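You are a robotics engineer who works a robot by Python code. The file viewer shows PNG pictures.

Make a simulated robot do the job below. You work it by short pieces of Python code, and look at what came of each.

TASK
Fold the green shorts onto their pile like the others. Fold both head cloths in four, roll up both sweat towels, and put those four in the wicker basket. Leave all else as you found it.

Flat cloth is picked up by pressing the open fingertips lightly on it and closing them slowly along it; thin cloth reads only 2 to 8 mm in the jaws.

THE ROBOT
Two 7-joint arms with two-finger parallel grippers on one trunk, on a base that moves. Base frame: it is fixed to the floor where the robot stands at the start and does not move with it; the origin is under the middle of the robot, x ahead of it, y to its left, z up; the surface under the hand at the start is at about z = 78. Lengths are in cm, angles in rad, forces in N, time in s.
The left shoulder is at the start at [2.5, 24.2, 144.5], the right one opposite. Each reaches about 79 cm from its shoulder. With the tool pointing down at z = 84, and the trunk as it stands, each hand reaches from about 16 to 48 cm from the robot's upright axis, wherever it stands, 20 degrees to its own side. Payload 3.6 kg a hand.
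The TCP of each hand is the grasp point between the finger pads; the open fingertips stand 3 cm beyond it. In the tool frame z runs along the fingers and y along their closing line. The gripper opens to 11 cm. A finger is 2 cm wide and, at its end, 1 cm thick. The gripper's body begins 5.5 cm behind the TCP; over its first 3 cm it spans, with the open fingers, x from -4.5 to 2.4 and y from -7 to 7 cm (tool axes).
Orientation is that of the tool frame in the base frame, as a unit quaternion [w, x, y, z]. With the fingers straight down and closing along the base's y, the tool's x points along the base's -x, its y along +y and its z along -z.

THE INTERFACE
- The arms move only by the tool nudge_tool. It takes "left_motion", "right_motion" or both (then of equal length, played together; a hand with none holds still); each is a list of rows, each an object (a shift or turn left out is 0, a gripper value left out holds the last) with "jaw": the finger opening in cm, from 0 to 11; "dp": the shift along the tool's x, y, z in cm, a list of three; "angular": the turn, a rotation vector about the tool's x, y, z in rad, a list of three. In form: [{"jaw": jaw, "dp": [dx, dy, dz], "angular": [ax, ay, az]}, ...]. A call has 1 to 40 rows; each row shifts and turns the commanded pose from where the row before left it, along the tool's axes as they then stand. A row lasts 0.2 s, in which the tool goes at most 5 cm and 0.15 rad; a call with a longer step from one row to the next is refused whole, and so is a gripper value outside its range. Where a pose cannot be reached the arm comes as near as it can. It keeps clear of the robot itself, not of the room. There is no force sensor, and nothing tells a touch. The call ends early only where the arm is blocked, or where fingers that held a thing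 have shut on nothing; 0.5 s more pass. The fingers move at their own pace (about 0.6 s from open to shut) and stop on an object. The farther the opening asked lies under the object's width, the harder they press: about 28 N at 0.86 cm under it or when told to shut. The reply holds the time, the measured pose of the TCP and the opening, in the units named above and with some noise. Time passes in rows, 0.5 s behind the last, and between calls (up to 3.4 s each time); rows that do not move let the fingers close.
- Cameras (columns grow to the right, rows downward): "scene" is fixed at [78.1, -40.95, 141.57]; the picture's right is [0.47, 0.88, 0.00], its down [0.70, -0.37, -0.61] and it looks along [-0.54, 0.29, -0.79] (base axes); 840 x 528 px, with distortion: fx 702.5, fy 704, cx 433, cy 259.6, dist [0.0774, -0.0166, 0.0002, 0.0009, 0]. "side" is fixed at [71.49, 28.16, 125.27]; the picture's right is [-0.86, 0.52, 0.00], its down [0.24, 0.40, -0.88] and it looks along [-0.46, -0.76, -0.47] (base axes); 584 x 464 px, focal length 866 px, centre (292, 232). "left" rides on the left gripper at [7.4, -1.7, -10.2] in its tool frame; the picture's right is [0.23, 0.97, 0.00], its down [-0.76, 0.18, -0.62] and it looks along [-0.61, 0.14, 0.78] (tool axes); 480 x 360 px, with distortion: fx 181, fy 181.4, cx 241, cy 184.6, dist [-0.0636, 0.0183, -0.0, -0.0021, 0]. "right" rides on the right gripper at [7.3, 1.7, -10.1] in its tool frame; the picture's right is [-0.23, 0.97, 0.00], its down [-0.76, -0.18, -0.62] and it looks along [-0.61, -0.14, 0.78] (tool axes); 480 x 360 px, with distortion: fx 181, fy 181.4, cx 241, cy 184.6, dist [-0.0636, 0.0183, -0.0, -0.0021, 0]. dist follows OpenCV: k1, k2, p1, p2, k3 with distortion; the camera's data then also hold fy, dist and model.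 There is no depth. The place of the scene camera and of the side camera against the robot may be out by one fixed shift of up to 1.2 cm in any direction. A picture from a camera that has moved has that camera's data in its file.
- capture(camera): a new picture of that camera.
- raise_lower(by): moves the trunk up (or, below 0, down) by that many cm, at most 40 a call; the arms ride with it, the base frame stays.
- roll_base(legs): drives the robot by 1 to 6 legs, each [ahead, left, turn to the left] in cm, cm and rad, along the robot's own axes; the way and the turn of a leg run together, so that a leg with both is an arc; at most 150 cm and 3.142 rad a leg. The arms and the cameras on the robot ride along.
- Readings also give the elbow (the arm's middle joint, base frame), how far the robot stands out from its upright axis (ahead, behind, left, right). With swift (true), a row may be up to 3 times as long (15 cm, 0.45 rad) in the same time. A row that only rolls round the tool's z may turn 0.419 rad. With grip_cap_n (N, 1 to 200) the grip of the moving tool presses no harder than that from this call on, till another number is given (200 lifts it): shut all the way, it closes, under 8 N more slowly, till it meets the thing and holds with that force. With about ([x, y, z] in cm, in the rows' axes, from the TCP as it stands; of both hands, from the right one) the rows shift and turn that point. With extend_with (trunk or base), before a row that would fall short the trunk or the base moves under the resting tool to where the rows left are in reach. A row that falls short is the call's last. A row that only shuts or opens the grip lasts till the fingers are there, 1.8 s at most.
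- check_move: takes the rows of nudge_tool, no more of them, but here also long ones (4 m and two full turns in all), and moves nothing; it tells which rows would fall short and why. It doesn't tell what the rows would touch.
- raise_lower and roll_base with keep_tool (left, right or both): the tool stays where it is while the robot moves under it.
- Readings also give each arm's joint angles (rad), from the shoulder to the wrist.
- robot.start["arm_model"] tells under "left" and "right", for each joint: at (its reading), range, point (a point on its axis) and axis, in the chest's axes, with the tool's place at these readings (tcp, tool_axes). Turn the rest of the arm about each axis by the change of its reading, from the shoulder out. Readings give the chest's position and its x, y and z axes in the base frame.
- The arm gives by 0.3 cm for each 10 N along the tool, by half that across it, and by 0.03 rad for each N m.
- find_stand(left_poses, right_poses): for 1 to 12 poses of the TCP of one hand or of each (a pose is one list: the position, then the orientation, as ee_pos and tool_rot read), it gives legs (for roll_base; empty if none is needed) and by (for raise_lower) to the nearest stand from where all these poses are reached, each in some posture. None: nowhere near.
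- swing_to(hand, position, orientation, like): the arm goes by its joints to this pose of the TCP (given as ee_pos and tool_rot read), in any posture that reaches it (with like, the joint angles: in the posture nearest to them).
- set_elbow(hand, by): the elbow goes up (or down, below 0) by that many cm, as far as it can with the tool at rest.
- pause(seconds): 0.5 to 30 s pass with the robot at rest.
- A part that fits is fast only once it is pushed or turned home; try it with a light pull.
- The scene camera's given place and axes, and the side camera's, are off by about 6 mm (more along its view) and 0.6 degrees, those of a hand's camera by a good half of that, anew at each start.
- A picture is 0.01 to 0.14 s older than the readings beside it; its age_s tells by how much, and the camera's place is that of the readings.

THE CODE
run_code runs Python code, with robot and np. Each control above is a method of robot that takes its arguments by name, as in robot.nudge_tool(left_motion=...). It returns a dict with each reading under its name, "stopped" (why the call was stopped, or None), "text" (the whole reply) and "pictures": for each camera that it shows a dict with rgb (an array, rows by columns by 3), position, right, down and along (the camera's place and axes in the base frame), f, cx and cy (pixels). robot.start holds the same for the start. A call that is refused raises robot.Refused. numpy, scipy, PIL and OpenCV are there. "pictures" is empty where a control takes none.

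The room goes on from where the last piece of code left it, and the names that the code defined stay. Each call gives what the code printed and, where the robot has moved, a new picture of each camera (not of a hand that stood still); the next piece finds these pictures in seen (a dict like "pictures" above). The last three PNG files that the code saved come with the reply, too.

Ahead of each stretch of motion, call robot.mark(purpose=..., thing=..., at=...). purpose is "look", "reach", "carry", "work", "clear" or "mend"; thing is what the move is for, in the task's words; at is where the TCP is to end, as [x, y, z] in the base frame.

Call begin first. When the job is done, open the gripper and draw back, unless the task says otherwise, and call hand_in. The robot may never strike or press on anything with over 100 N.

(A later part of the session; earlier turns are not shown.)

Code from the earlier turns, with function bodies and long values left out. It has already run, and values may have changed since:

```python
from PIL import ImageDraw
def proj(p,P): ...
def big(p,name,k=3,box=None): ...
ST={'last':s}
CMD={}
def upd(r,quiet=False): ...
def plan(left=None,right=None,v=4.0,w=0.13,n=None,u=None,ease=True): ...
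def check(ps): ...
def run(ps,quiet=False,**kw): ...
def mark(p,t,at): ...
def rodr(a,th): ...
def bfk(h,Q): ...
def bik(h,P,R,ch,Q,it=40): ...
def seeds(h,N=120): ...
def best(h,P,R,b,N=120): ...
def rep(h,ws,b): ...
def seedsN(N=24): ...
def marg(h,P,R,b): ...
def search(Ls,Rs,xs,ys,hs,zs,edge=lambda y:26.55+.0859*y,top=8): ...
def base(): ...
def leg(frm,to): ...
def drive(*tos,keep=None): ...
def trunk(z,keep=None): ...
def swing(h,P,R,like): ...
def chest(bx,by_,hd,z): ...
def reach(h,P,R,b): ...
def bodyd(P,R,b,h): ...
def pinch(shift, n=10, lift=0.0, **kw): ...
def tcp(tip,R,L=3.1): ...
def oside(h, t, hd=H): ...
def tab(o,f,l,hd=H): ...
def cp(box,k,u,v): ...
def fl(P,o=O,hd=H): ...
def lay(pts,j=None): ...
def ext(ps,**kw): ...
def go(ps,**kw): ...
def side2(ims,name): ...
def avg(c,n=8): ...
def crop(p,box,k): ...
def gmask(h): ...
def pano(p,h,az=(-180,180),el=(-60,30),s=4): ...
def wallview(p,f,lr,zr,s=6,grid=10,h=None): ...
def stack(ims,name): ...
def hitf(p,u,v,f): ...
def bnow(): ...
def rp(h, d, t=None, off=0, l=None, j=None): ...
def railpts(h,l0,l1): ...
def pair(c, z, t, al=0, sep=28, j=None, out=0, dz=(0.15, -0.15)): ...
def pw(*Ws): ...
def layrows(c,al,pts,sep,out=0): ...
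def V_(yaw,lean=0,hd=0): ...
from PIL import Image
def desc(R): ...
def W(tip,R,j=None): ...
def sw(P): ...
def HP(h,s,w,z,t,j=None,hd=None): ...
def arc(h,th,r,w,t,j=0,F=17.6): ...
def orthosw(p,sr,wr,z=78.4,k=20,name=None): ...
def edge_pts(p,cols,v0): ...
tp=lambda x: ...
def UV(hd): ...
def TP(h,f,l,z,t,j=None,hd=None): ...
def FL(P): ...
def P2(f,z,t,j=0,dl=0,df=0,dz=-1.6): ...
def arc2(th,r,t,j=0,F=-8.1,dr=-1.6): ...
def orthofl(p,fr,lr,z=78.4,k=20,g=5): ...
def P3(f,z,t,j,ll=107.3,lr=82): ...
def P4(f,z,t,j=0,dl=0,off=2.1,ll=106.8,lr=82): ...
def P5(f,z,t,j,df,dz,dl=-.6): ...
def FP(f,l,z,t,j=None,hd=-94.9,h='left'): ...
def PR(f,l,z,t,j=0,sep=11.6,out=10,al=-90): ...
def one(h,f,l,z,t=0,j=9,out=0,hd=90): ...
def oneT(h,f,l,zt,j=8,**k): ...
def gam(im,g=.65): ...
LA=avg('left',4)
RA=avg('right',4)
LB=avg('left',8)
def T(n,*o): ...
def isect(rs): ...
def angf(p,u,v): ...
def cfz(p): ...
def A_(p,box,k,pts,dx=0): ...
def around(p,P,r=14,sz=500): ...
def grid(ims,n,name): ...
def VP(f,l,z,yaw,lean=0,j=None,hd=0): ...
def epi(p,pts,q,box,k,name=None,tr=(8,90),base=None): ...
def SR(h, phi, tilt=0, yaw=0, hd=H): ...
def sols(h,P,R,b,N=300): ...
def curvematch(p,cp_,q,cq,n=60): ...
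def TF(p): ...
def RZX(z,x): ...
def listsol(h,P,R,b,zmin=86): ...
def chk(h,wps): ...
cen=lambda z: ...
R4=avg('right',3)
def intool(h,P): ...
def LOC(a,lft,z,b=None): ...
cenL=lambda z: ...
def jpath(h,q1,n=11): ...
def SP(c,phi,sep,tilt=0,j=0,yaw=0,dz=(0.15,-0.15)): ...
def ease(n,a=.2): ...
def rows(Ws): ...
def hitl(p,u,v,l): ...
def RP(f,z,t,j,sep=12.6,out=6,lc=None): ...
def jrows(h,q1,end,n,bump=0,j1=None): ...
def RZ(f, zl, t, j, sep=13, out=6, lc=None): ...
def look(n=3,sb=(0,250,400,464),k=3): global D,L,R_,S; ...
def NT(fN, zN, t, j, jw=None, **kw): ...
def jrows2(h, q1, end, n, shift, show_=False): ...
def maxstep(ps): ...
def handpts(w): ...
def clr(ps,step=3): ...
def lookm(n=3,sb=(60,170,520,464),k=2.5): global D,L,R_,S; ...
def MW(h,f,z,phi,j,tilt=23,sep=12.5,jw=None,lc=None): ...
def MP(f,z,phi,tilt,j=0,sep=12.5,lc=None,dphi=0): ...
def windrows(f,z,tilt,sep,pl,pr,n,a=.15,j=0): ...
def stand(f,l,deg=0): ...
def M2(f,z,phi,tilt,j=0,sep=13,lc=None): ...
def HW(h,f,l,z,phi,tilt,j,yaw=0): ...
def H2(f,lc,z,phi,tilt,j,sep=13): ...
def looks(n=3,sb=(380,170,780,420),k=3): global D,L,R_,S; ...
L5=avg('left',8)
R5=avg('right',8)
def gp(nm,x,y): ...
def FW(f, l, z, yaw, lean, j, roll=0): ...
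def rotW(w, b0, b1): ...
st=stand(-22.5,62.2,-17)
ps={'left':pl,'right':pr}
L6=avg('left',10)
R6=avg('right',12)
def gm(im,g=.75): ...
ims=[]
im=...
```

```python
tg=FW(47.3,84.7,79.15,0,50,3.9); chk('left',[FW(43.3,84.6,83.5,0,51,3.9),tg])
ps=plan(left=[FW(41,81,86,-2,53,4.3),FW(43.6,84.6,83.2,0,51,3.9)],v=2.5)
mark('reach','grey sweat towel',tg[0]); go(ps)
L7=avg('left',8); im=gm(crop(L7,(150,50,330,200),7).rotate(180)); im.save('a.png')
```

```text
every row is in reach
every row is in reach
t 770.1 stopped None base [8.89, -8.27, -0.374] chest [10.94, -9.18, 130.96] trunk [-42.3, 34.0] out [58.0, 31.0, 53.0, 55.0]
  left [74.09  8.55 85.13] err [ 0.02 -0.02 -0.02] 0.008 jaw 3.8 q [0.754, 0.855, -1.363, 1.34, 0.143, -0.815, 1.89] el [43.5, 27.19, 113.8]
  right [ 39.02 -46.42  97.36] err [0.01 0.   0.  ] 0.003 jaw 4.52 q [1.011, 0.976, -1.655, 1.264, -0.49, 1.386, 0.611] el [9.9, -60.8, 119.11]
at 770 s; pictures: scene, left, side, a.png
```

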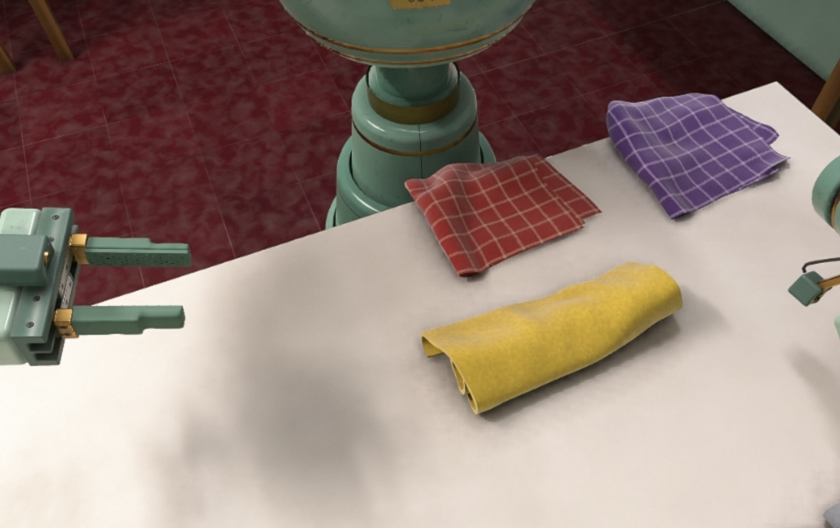

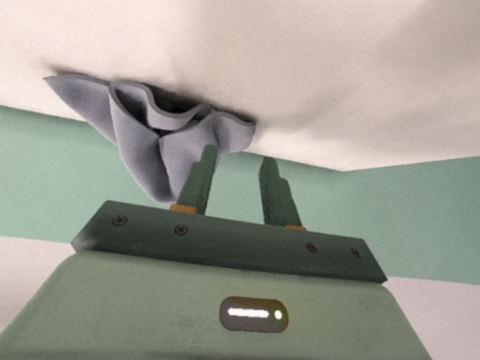

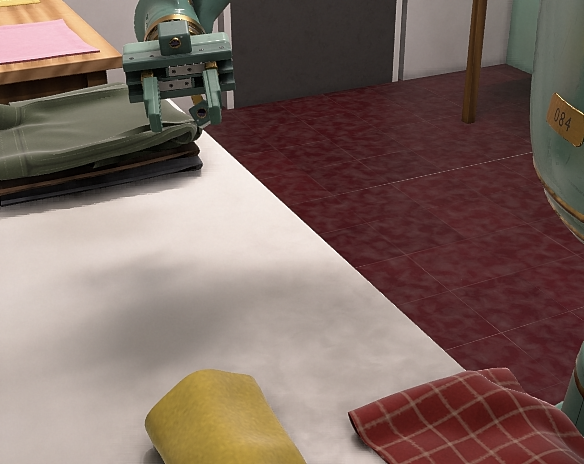

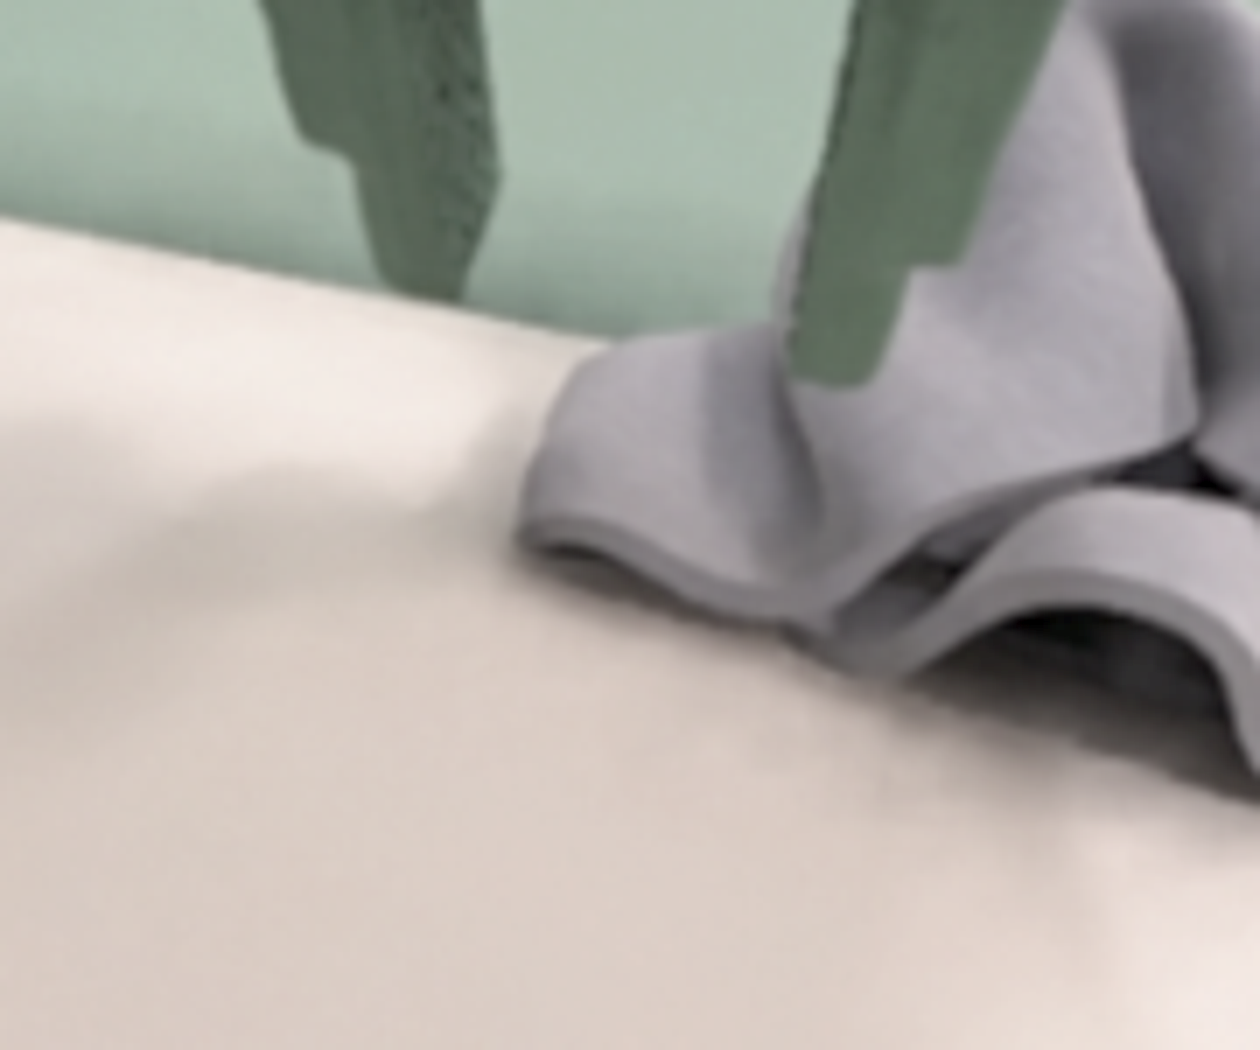

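```python
T('corner',(L7,254.6,121.7),(L6,332,107)); T('valley',(L7,216.7,113.2),(L6,305.8,99))
print([hitf(L7,330-x/7,200-y/7,f) for x,y,f in((545,430,49),(790,450,48),(640,450,48))])
```

```text
corner [46.2 85.8 78.7] [0.08 0.08]
valley [45.  82.  79.1] [0.02 0.02]
[array([49.  , 86.29, 79.49]), array([48.  , 82.3 , 80.27]), array([48.  , 84.58, 79.79])]
at 770 s; pictures: none, as the robot has not moved
```

```python
ps=plan(left=[FW(46.6,85.2,81.2,0,50,3.8),FW(48.2,85.2,79.2,0,49,3.8)],v=1.3)
go(ps)
L8=avg('left',4)
run({'left':[FW(48.2,85.2-.3*u,79.2,0,49,3.8*(1-u)) for u in(.15,.3,.45,.6,.75,.9,1,1)]})
L9=avg('left',6); side2([gm(crop(p,(170,90,310,220),5).rotate(180)) for p in(L8,L9)],'a.png')
```

```text
every row is in reach
t 772.0 stopped None base [8.89, -8.27, -0.374] chest [10.9, -9.18, 130.98] trunk [-42.3, 34.0] out [62.0, 31.0, 48.0, 55.0]
  left [78.72  8.76 81.31] err [-0.05 -0.01  0.08] 0.006 jaw 3.8 q [0.819, 0.658, -1.398, 0.89, 0.12, -0.515, 1.766] el [45.0, 21.39, 112.0]
  right [ 38.98 -46.43  97.37] err [-0.03 -0.01  0.01] 0.003 jaw 4.52 q [1.011, 0.976, -1.655, 1.264, -0.49, 1.386, 0.611] el [9.9, -60.8, 119.11]
t 779.7 stopped None base [8.89, -8.27, -0.374] chest [10.91, -9.19, 130.97] trunk [-42.3, 34.0] out [62.0, 31.0, 48.0, 55.0]
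  left [78.76  8.53 81.36] err [0.02 0.06 0.13] 0.005 jaw 0.74 q [0.822, 0.653, -1.398, 0.888, 0.131, -0.52, 1.758] el [45.08, 21.29, 112.01]
  right [ 38.98 -46.43  97.37] err [-0.03 -0.01  0.01] 0.003 jaw 4.52 q [1.011, 0.976, -1.655, 1.264, -0.49, 1.386, 0.611] el [9.9, -60.8, 119.11]
at 780 s; pictures: scene, left, side, a.png
```

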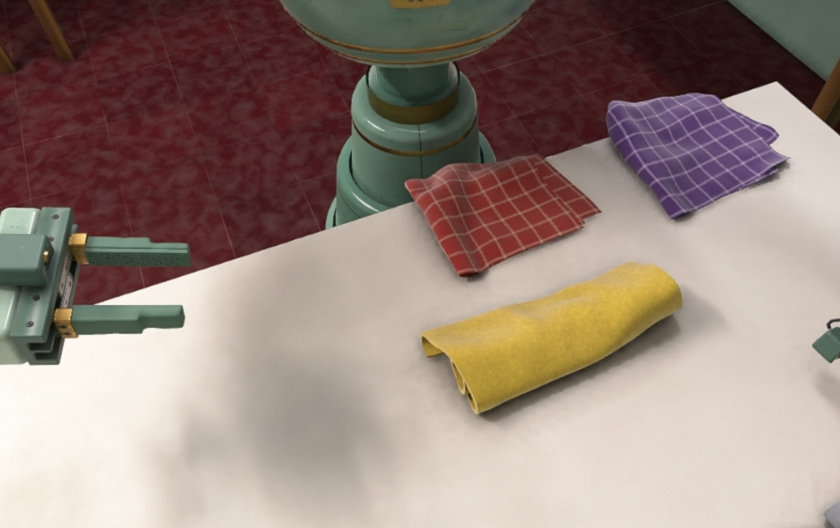

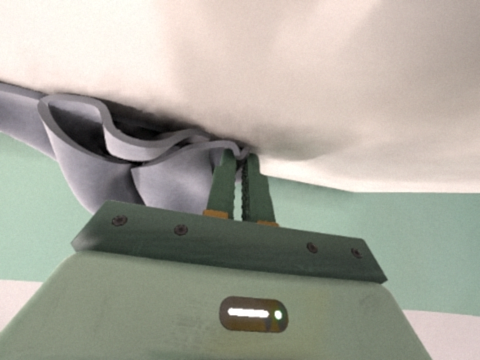

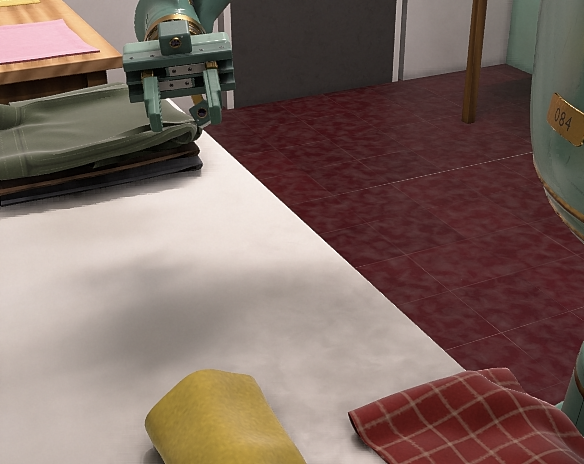

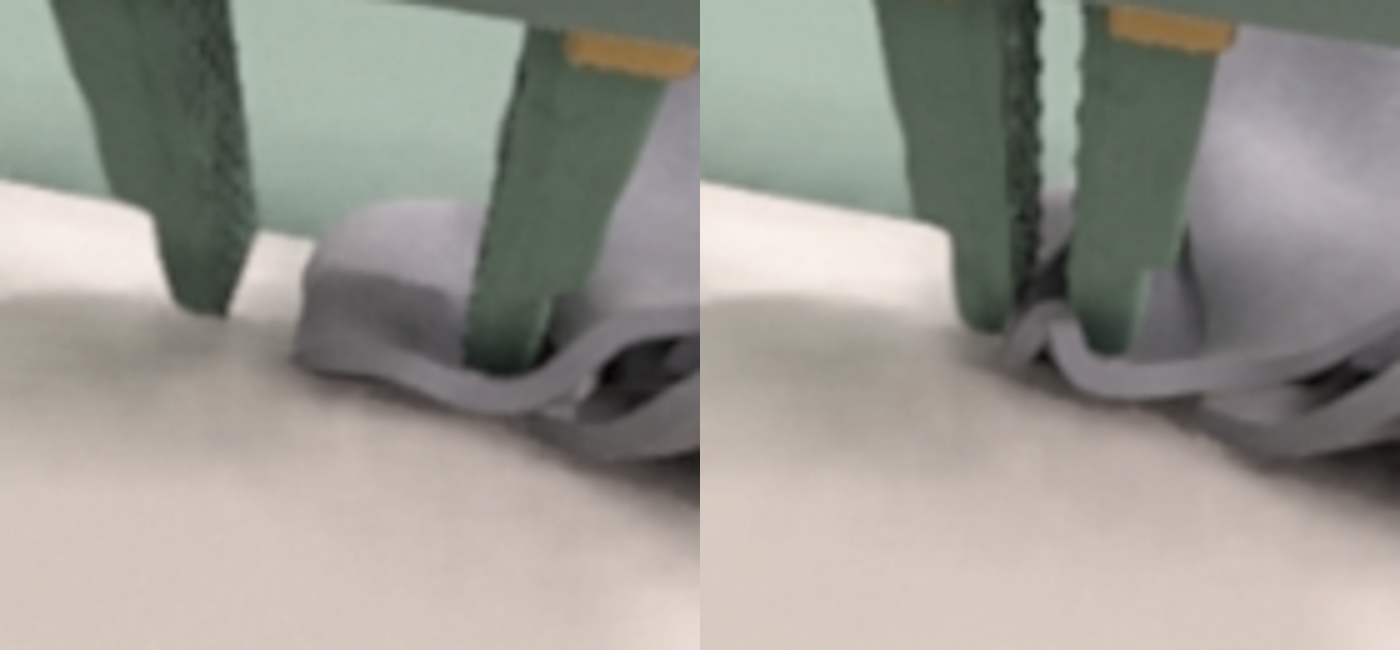

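```python
ps=plan(left=[FW(46.5,85,82,0,49,0),FW(40,85,93,0,52,0),FW(33,84,108,-8,58,0)],v=2.6)
print(len(ps['left'])); mark('carry','grey sweat towel',ps['left'][-1][0]); go(ps)
L=avg('left',3); R_=avg('right',4); big(R_,'a.png',3,(100,20,340,200))
```

```text
15
every row is in reach
t 783.0 stopped None base [8.89, -8.27, -0.374] chest [10.93, -9.17, 131.01] trunk [-42.3, 34.0] out [48.0, 31.0, 62.0, 55.0]
  left [ 63.34   9.27 109.65] err [0.05 0.01 0.01] 0.005 jaw 0.62 q [0.878, 1.449, -1.232, 2.363, 0.504, -1.234, 1.854] el [37.9, 39.1, 127.09]
  right [ 39.01 -46.41  97.37] err [0.   0.01 0.01] 0.002 jaw 4.52 q [1.009, 0.976, -1.655, 1.262, -0.49, 1.388, 0.611] el [9.9, -60.8, 119.11]
at 784 s; pictures: scene, left, side, a.png
```

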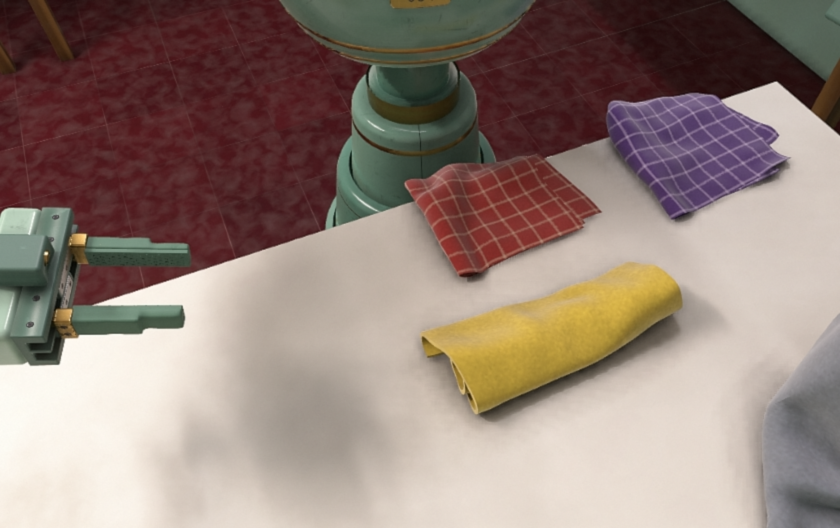

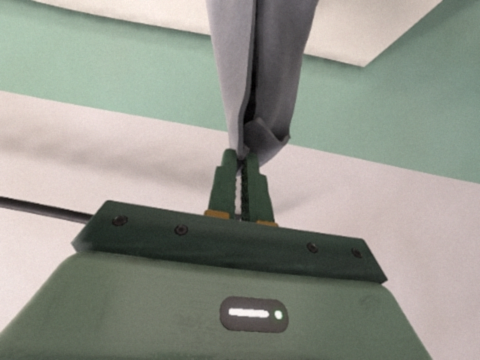

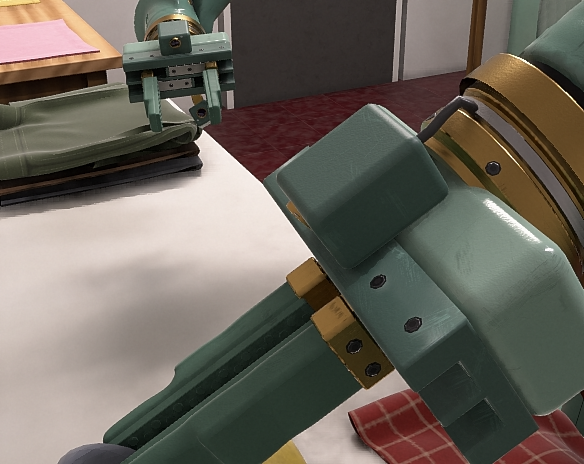

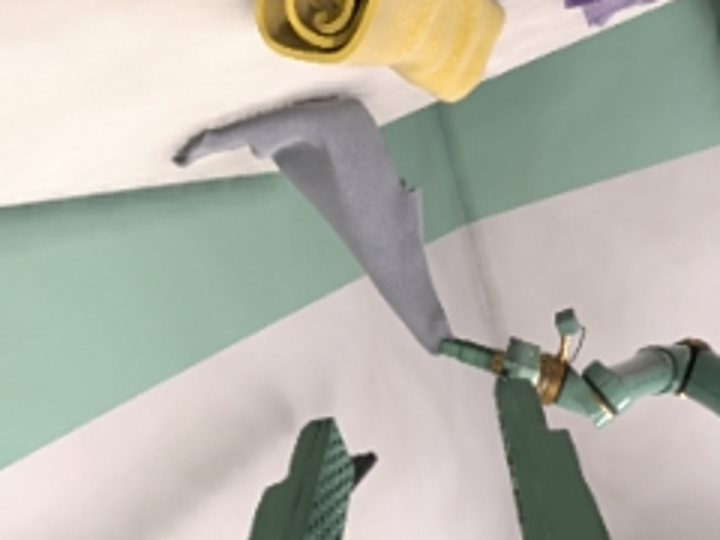

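```python
b0=bnow(); st=stand(-31,33,0)
hang=HW('left',9,41,138.5,180,32,0); e=rotW(hang,b0,st); print(FL(tp(e)))
Q,pts=listsol('left',e[0],e[1],b0); q0=np.array(ST['last']['left_joint angles'])
j=np.argmin(np.abs(Q-q0).sum(1)); print(np.round(Q[j],2))
i=np.where(Q[:,5]>0)[0]; j=i[np.argmin(np.abs(Q[i]-q0).sum(1))]; print(np.round(Q[j],2))
```

```text
[ 18.3  58.5 138.6]
    -1 [ 1.27  0.21 -0.09  1.87  2.76 -2.61  0.96] el [ 19.   81.8 122.3]
    -1 [ 1.34  0.5  -0.36  1.87  2.57 -2.05  0.51] el [ 19.3  89.8 125. ]
    -1 [ 1.45  0.68 -0.6   1.87  2.58 -1.76  0.28] el [ 18.4  94.6 128.4]
    -1 [ 1.52  0.75 -0.71  1.87  2.6  -1.65  0.18] el [ 17.8  96.4 130.1]
    -1 [-0.29  2.47  0.58  1.87 -2.61 -1.08 -1.08] el [  5.   98.4 153.7]
    1 [ 1.26  0.15 -0.05  1.87 -2.71  2.78  1.81] el [ 18.8  80.2 122.1]
    1 [ 1.31  0.42 -0.28  1.87 -2.09  2.19  2.21] el [ 19.4  87.5 123.9]
    1 [ 1.56  0.78 -0.78  1.87 -1.48  1.6   2.33] el [ 17.5  97.2 131. ]
    1 [-1.    2.19  1.58  1.87 -0.91  1.21  2.14] el [ 13.  101.7 140.7]
    1 [-0.3   2.45  0.61  1.87 -0.08  1.08  1.5 ] el [  5.3  98.7 153.3]
[ 1.84  0.91 -1.16  1.87  2.73 -1.37 -0.11]
[ 1.93  0.93 -1.28  1.87 -1.1   1.31  2.23]
at 784 s; pictures: none, as the robot has not moved
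```

```python
pl=jrows2('left',Q[j],e,24,(-2,0,4),True); ps={'left':pl}; print(maxstep(ps)); c=check(ps)
```

```text
left [ 33.2  83.6 108.5] [ 0.89  1.45 -1.23  2.36  0.49 -1.22  1.86]
left [ 35.2  77.6 115.5] [ 1.    1.43 -1.22  2.36  0.33 -0.96  1.89]
left [ 35.2  69.8 125.9] [ 1.17  1.36 -1.21  2.3   0.1  -0.58  1.95]
left [ 31.9  63.6 134.7] [ 1.34  1.27 -1.21  2.22 -0.14 -0.21  2.01]
left [ 27.   59.4 140. ] [ 1.5   1.17 -1.21  2.13 -0.38  0.16  2.06]
left [ 22.3  57.2 141.6] [ 1.65  1.08 -1.23  2.04 -0.61  0.54  2.12]
left [ 19.3  56.9 140.5] [ 1.79  1.01 -1.25  1.95 -0.85  0.91  2.17]
left [ 18.4  58.1 138.9] [ 1.9   0.94 -1.28  1.88 -1.06  1.24  2.22]
{'left': (np.float64(4.07), np.float64(0.146))}
every row is in reach
at 784 s; pictures: scene, side
```

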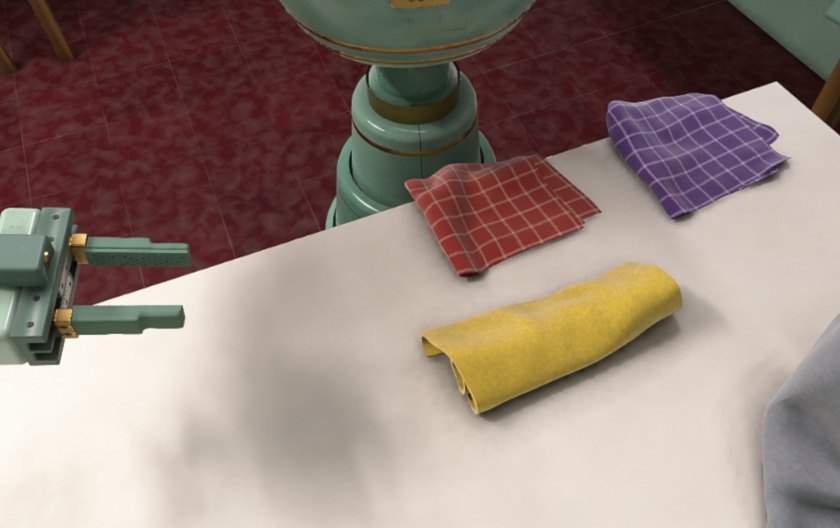

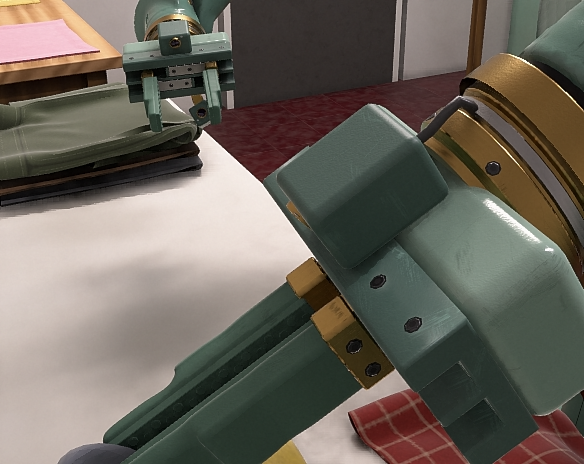

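```python
ps={'left':jrows2('left',Q[j],e,31,(-2,0,4))}
mark('carry','grey sweat towel',hang[0]); r=go(ps)
if not r['stopped'] and r['left_gripper_width']>.2:
    drive(st)
print(FL(tp(CMD['left'])),FL(tp(CMD['right'])))
S=avg('scene',2); D=avg('side',2); R_=avg('right',2); big(S,'a.png',1.6); big(D,'b.png',2); big(R_,'c.png',2)
```

```text
every row is in reach
t 790.4 stopped None base [8.89, -8.27, -0.374] chest [10.94, -9.19, 130.98] trunk [-42.3, 34.0] out [48.0, 31.0, 55.0, 55.0]
  left [ 50.02 -13.13 140.25] err [ 0.01 -0.14 -0.04] 0.004 jaw 0.56 q [2.391, 0.915, -1.913, 1.848, -0.663, 1.121, 1.979] el [45.02, 28.1, 144.8]
  right [ 39.01 -46.43  97.36] err [ 0.   -0.01  0.  ] 0.002 jaw 4.52 q [1.009, 0.976, -1.655, 1.264, -0.49, 1.386, 0.611] el [9.9, -60.8, 119.11]
t 793.1 stopped None base [-1.89, -36.64, -0.087] chest [-0.12, -36.77, 130.94] trunk [-42.3, 34.0] out [48.0, 32.0, 55.0, 55.0]
  left [ 38.5  -29.41 140.24] err [0. 0. 0.] 0.0 jaw 0.56 q [2.391, 0.915, -1.911, 1.848, -0.663, 1.122, 1.977] el [21.89, 8.6, 144.79]
  right [ 37.37 -64.51  97.38] err [0. 0. 0.] 0.0 jaw 4.52 q [1.009, 0.976, -1.655, 1.264, -0.49, 1.386, 0.611] el [13.5, -86.61, 119.1]
[  9.   41.1 138.6] [10.9 11.7 96.8]
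at 794 s; pictures: scene, right, left, side, a.png, b.png, c.png
```

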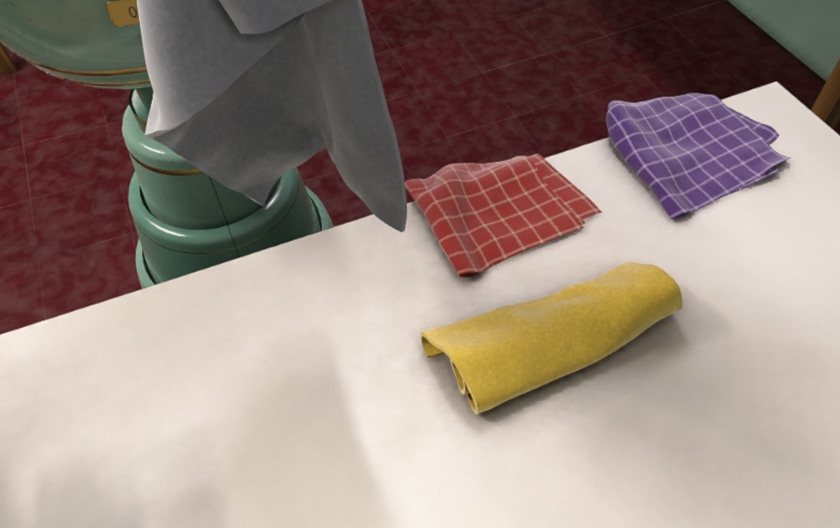

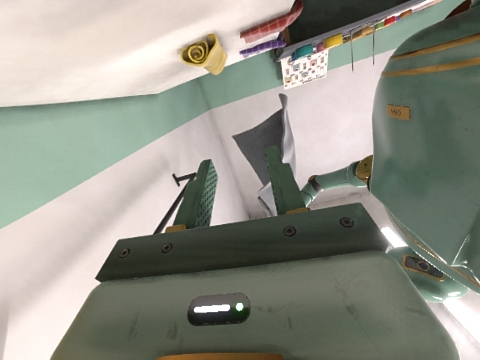

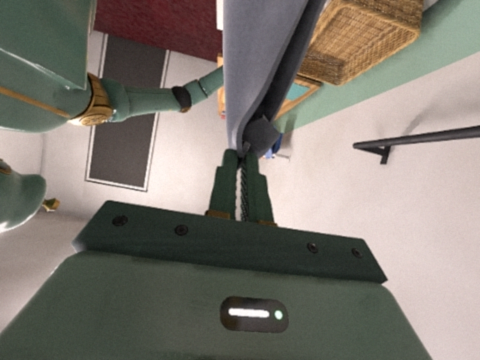

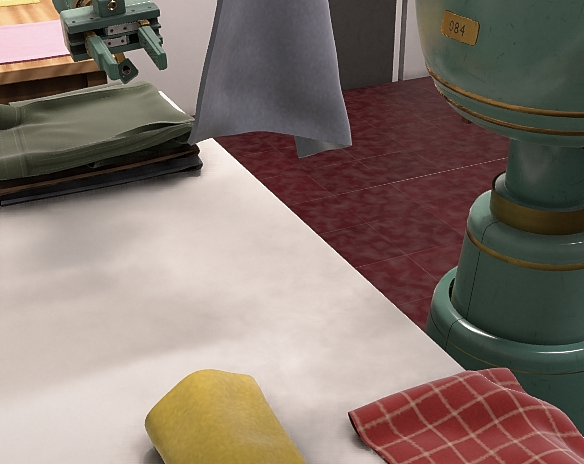

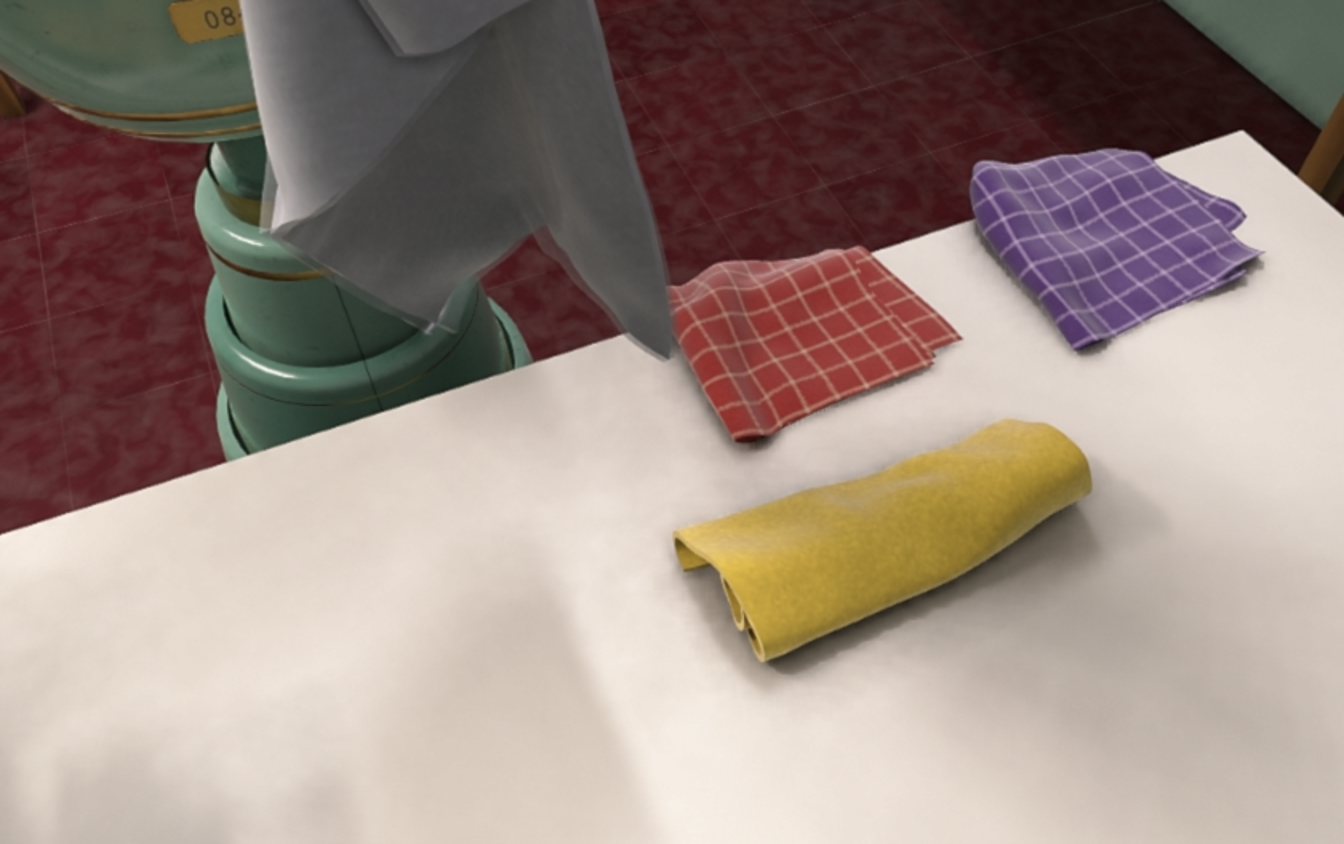

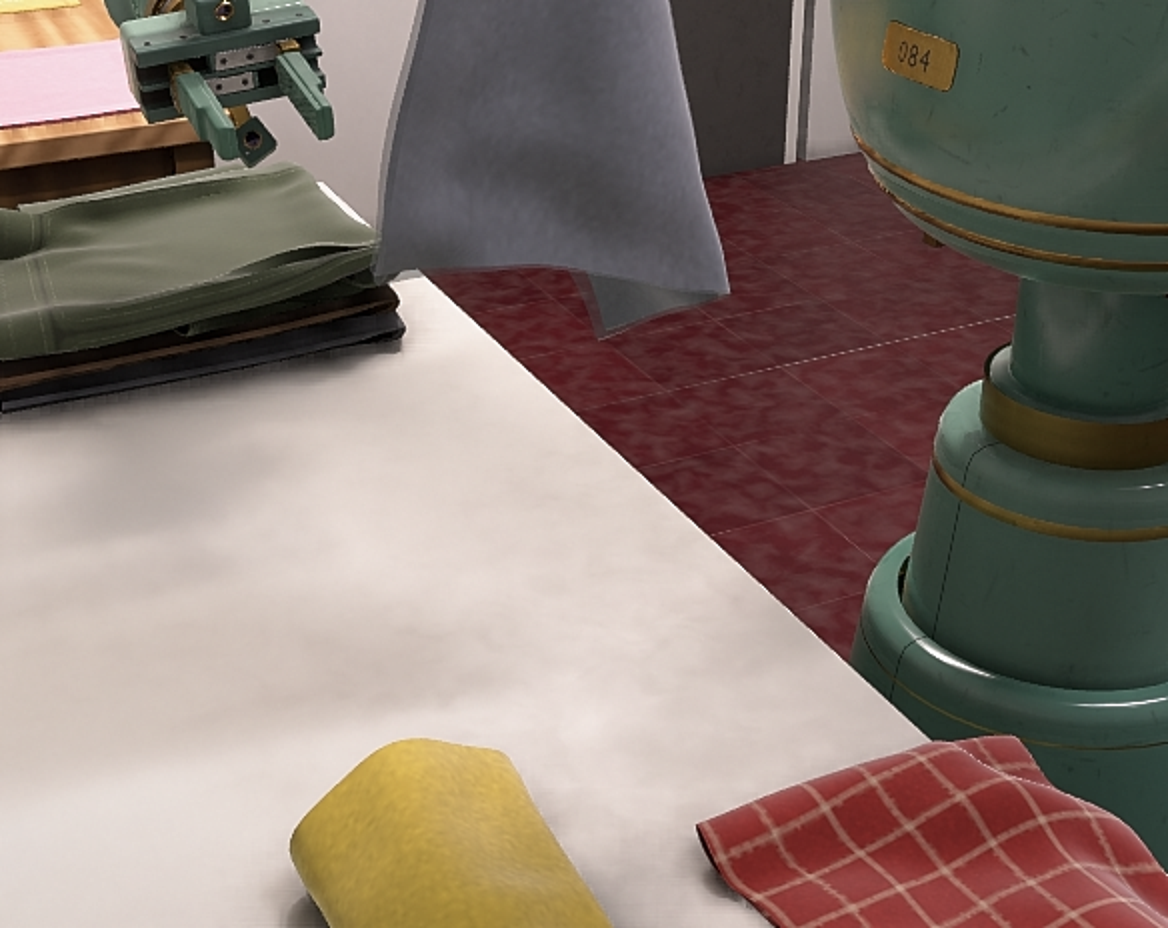

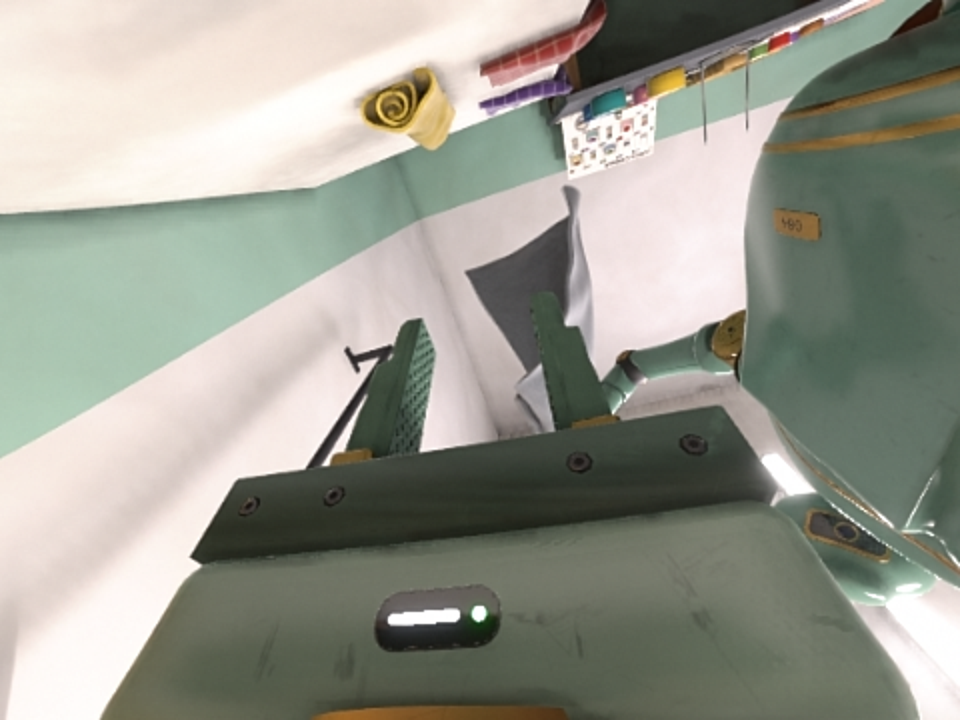

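```python
r=robot.pause(seconds=2.5); upd(r,True)
S=avg('scene',3); D=avg('side',3); R_=avg('right',6); L=avg('left',6)
side2([gm(crop(S,(100,0,460,270),2.6)),gm(crop(D,(150,0,400,200),3.4))],'a.png')
side2([gm(crop(R_,(200,70,330,240),6).rotate(180)),gm(crop(L,(170,0,350,190),5).rotate(180))],'b.png')
```

```text
at 800 s; pictures: scene, side, a.png, b.png
```

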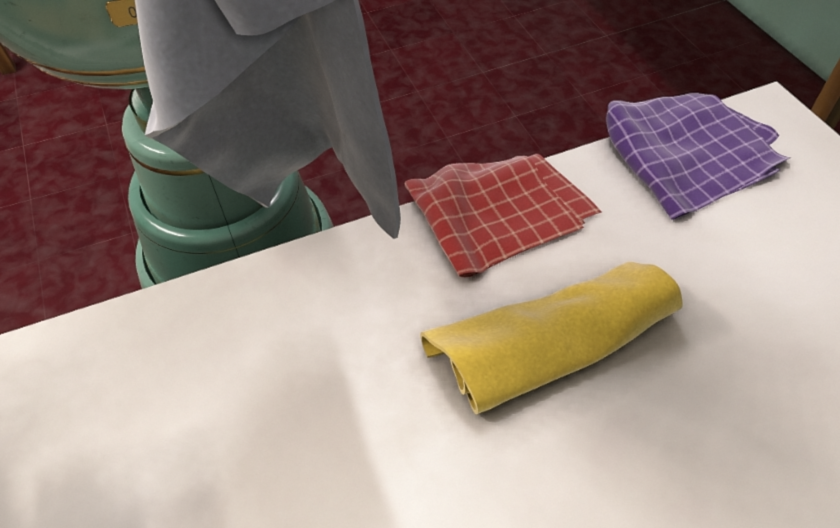

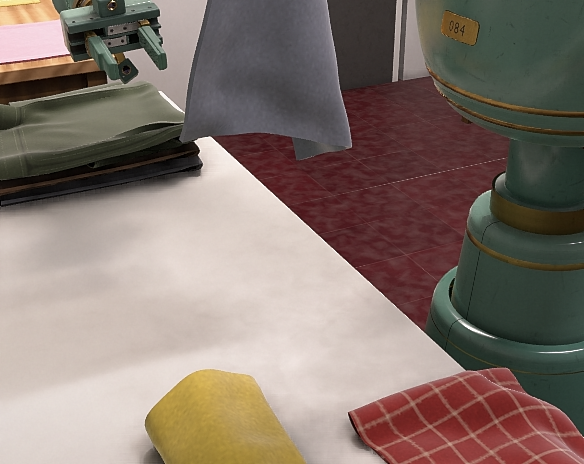

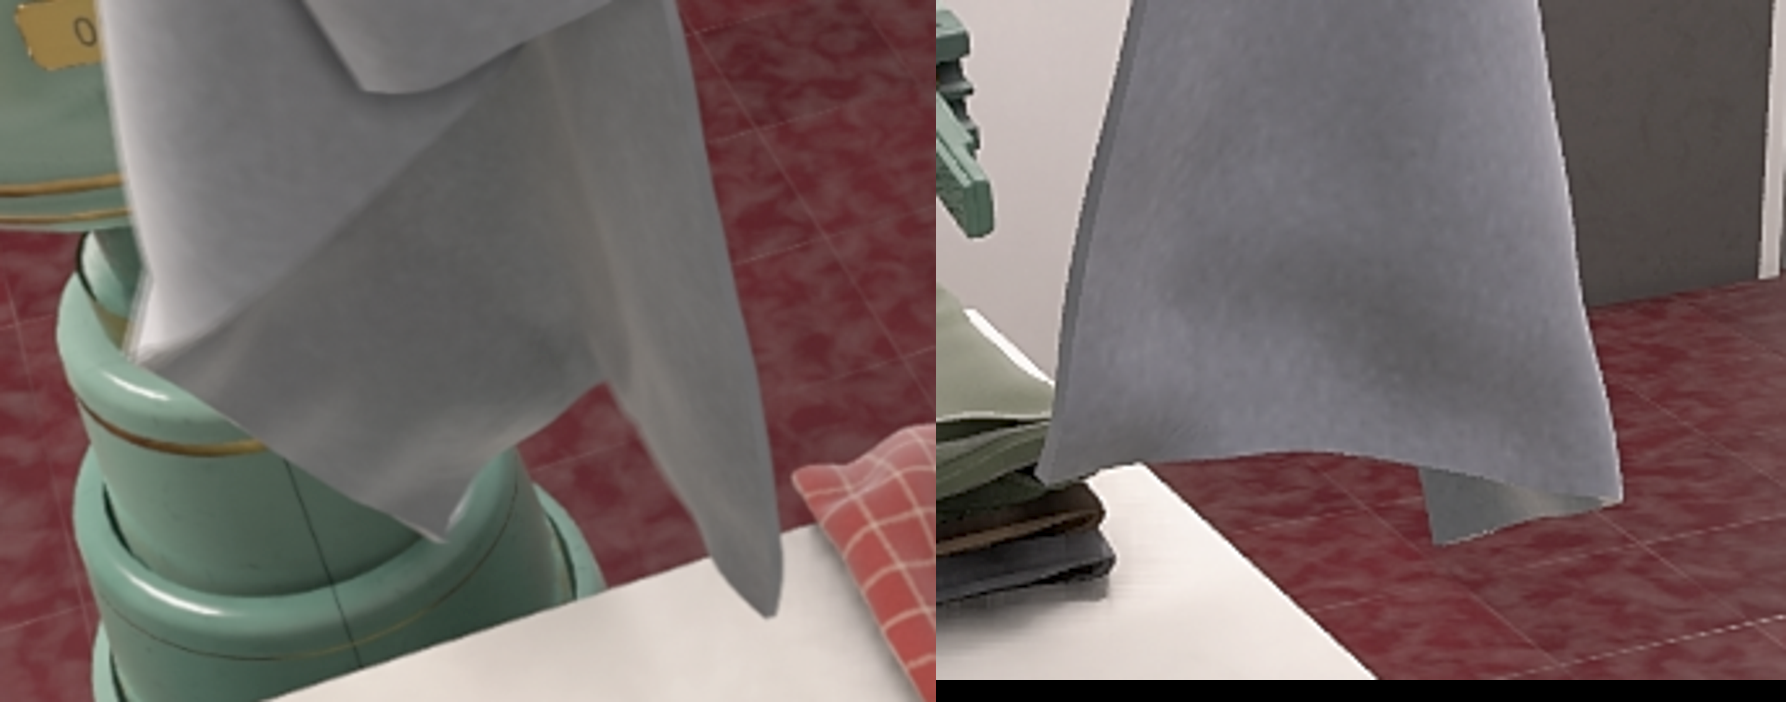

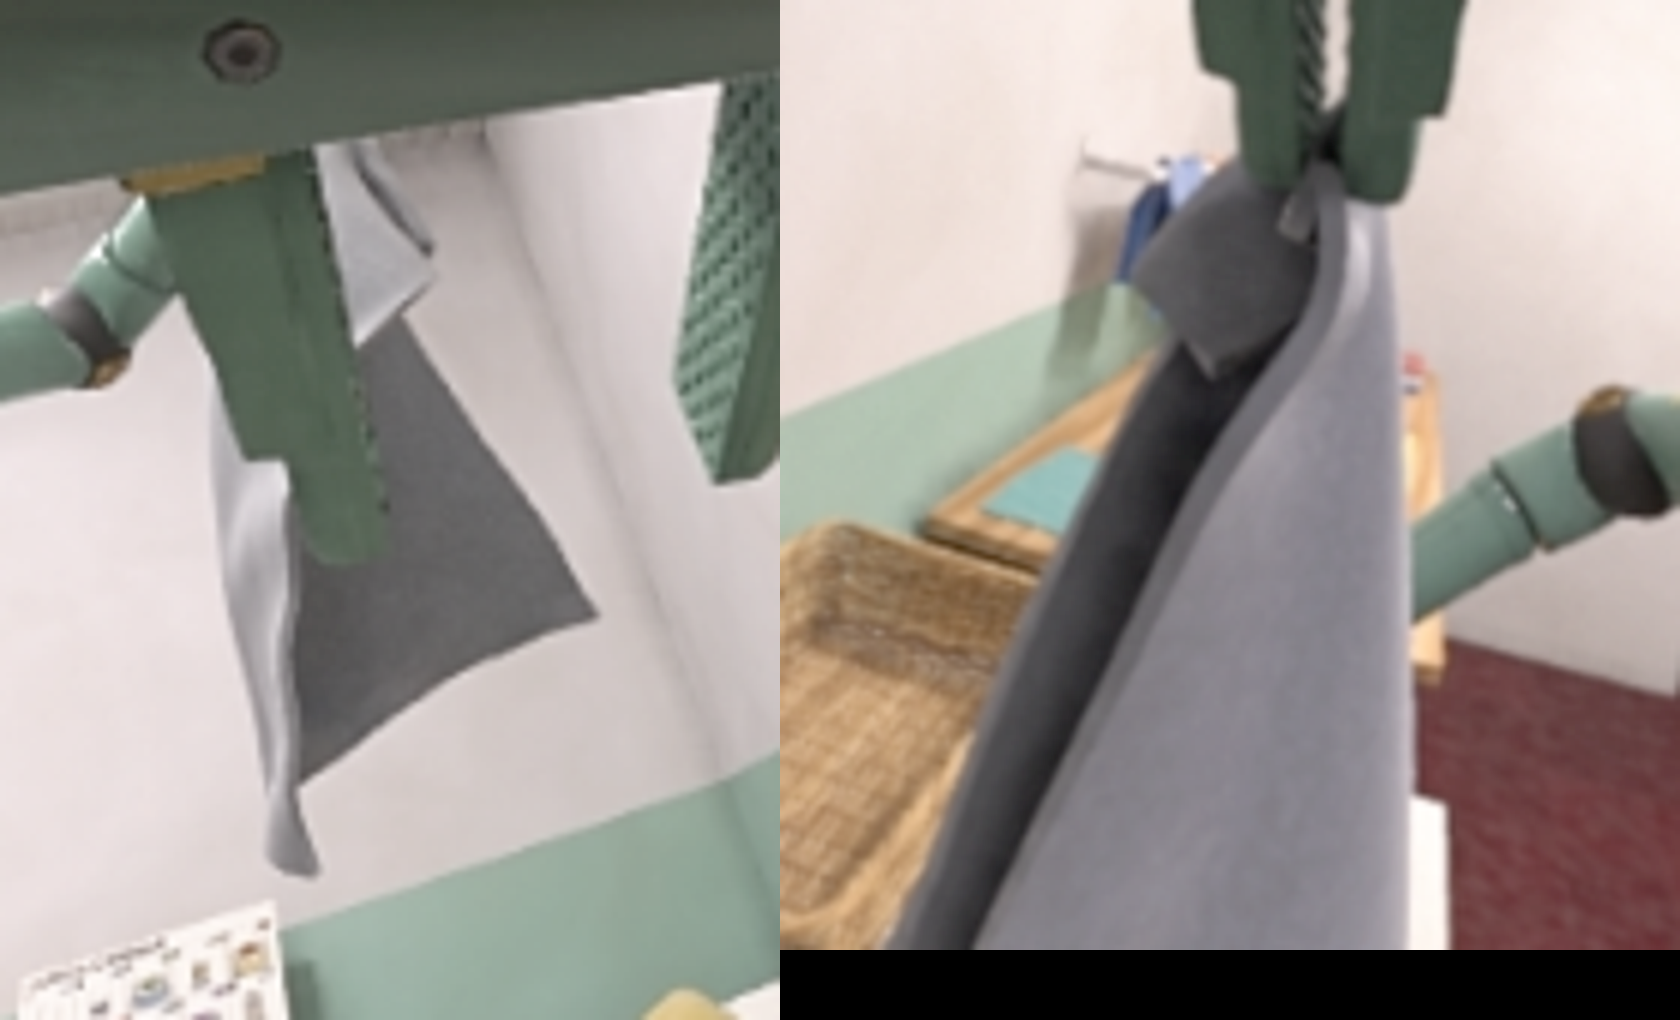

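```python
T('D',(S,395.5,237),(D,181,141),(R_,230,137.3))
T('C',(S,270.5,207),(D,296.5,159.5),(R_,276.8,93.8))
T('fold',(S,333,147.5),(D,351,146.5),(R_,279.6,108.5))
T('flap',(S,239.5,35),(R_,257.5,192.8))
print([hitf(S,149,137,f) for f in(2,4,6,8,10,12)])
for f in(2,4,6,8,10,12):
    P=TF(hitf(S,149,137,f)); print(f,np.round(proj(D,np.array([P]))[0]),np.round((np.array([330,240])-proj(R_,np.array([P]))[0])*6))
print(FL(R_['position']))
```

```text
D [ 17.6  45.1 101.4] [0.05 0.13 0.13]
C [ 4.1 37.6 94.3] [0.15 0.23 0.2 ]
fold [ 3.1 44.7 98.1] [0.18 0.35 0.29]
flap [ 13.8  38.7 117.1] [0.98 0.98]
[array([  2.  ,  30.48, 103.55]), array([  4.  ,  30.68, 105.18]), array([  6.  ,  30.88, 106.8 ]), array([  8.  ,  31.08, 108.42]), array([ 10.  ,  31.28, 110.05]), array([ 12.  ,  31.48, 111.67])]
2 [285.  41.] [161. 574.]
4 [266.  26.] [216. 511.]
6 [247.  12.] [268. 452.]
8 [226.  -4.] [317. 397.]
10 [205. -20.] [362. 345.]
12 [183. -37.] [405. 296.]
[ 8.2 -3.  91.5]
at 800 s; pictures: none, as the robot has not moved
```

```python
print([hitf(S,u,v,f) for u,v,f in((270.5,207,4.1),(283,183,3.3),(300,170,3.2),(333,147.5,3.1),(230,187,4),(190,160,4.5))])
Cc=np.array([3.6,37.6,99.3]); a=np.radians(27); uu=np.array([0,np.cos(a),np.sin(a)]); nn=np.array([0,-np.sin(a),np.cos(a)])
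def RG(s,j,d=1.6): P=Cc+s*uu+d*nn; return HW('right',P[0],P[1],P[2],180,-27,j)
chk('right',[RG(-3,6),RG(5.7,6)])
ps=plan(left=[HW('left',9,41,143.5,180,30,0)],right=[HW('right',6,24,98,182,-10,5.5),RG(-3,6)],v=2.4)
clr({'right':ps['right']},4)
mark('reach','grey sweat towel',RG(5.7,6)[0]); go(ps)
S=avg('scene',3); D=avg('side',3); R_=avg('right',4)
side2([gm(crop(S,(60,0,420,270),2.6)),gm(crop(D,(170,0,420,200),3.4))],'a.png'); gm(crop(R_,(140,40,340,240),4).rotate(180)).save('b.png')
```

```text
[array([ 4.1 , 37.74, 94.22]), array([ 3.3 , 39.44, 95.86]), array([ 3.2, 41.2, 96.7]), array([ 3.1 , 44.52, 98.09]), array([ 4.  , 34.99, 97.91]), array([  4.5 ,  32.82, 102.4 ])]
every row is in reach
0 right tine 95.6 body 95.3 cam 90.0 l -5.6..12.4
4 right tine 96.3 body 94.3 cam 87.7 l 2.3..19.7
8 right tine 97.3 body 93.4 cam 85.8 l 10.4..28.5
12 right tine 98.3 body 93.2 cam 85.2 l 16.7..34.6
12 right tine 98.3 body 93.2 cam 85.2 l 16.7..34.6
every row is in reach
t 802.6 stopped None base [-1.89, -36.61, -0.089] chest [-0.14, -36.78, 130.99] trunk [-42.3, 34.0] out [46.0, 32.0, 54.0, 43.0]
  left [ 38.45 -29.47 145.18] err [-0.05 -0.03 -0.02] 0.006 jaw 0.56 q [2.429, 0.881, -1.857, 1.747, -0.639, 1.21, 1.983] el [21.8, 7.91, 146.09]
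  right [ 32.06 -41.22  97.81] err [-0.01 -0.04  0.  ] 0.004 jaw 5.92 q [0.623, 0.487, -1.45, 1.255, -0.227, 1.422, 0.134] el [14.31, -74.39, 106.59]
at 803 s; pictures: scene, right, left, side, a.png, b.png
```

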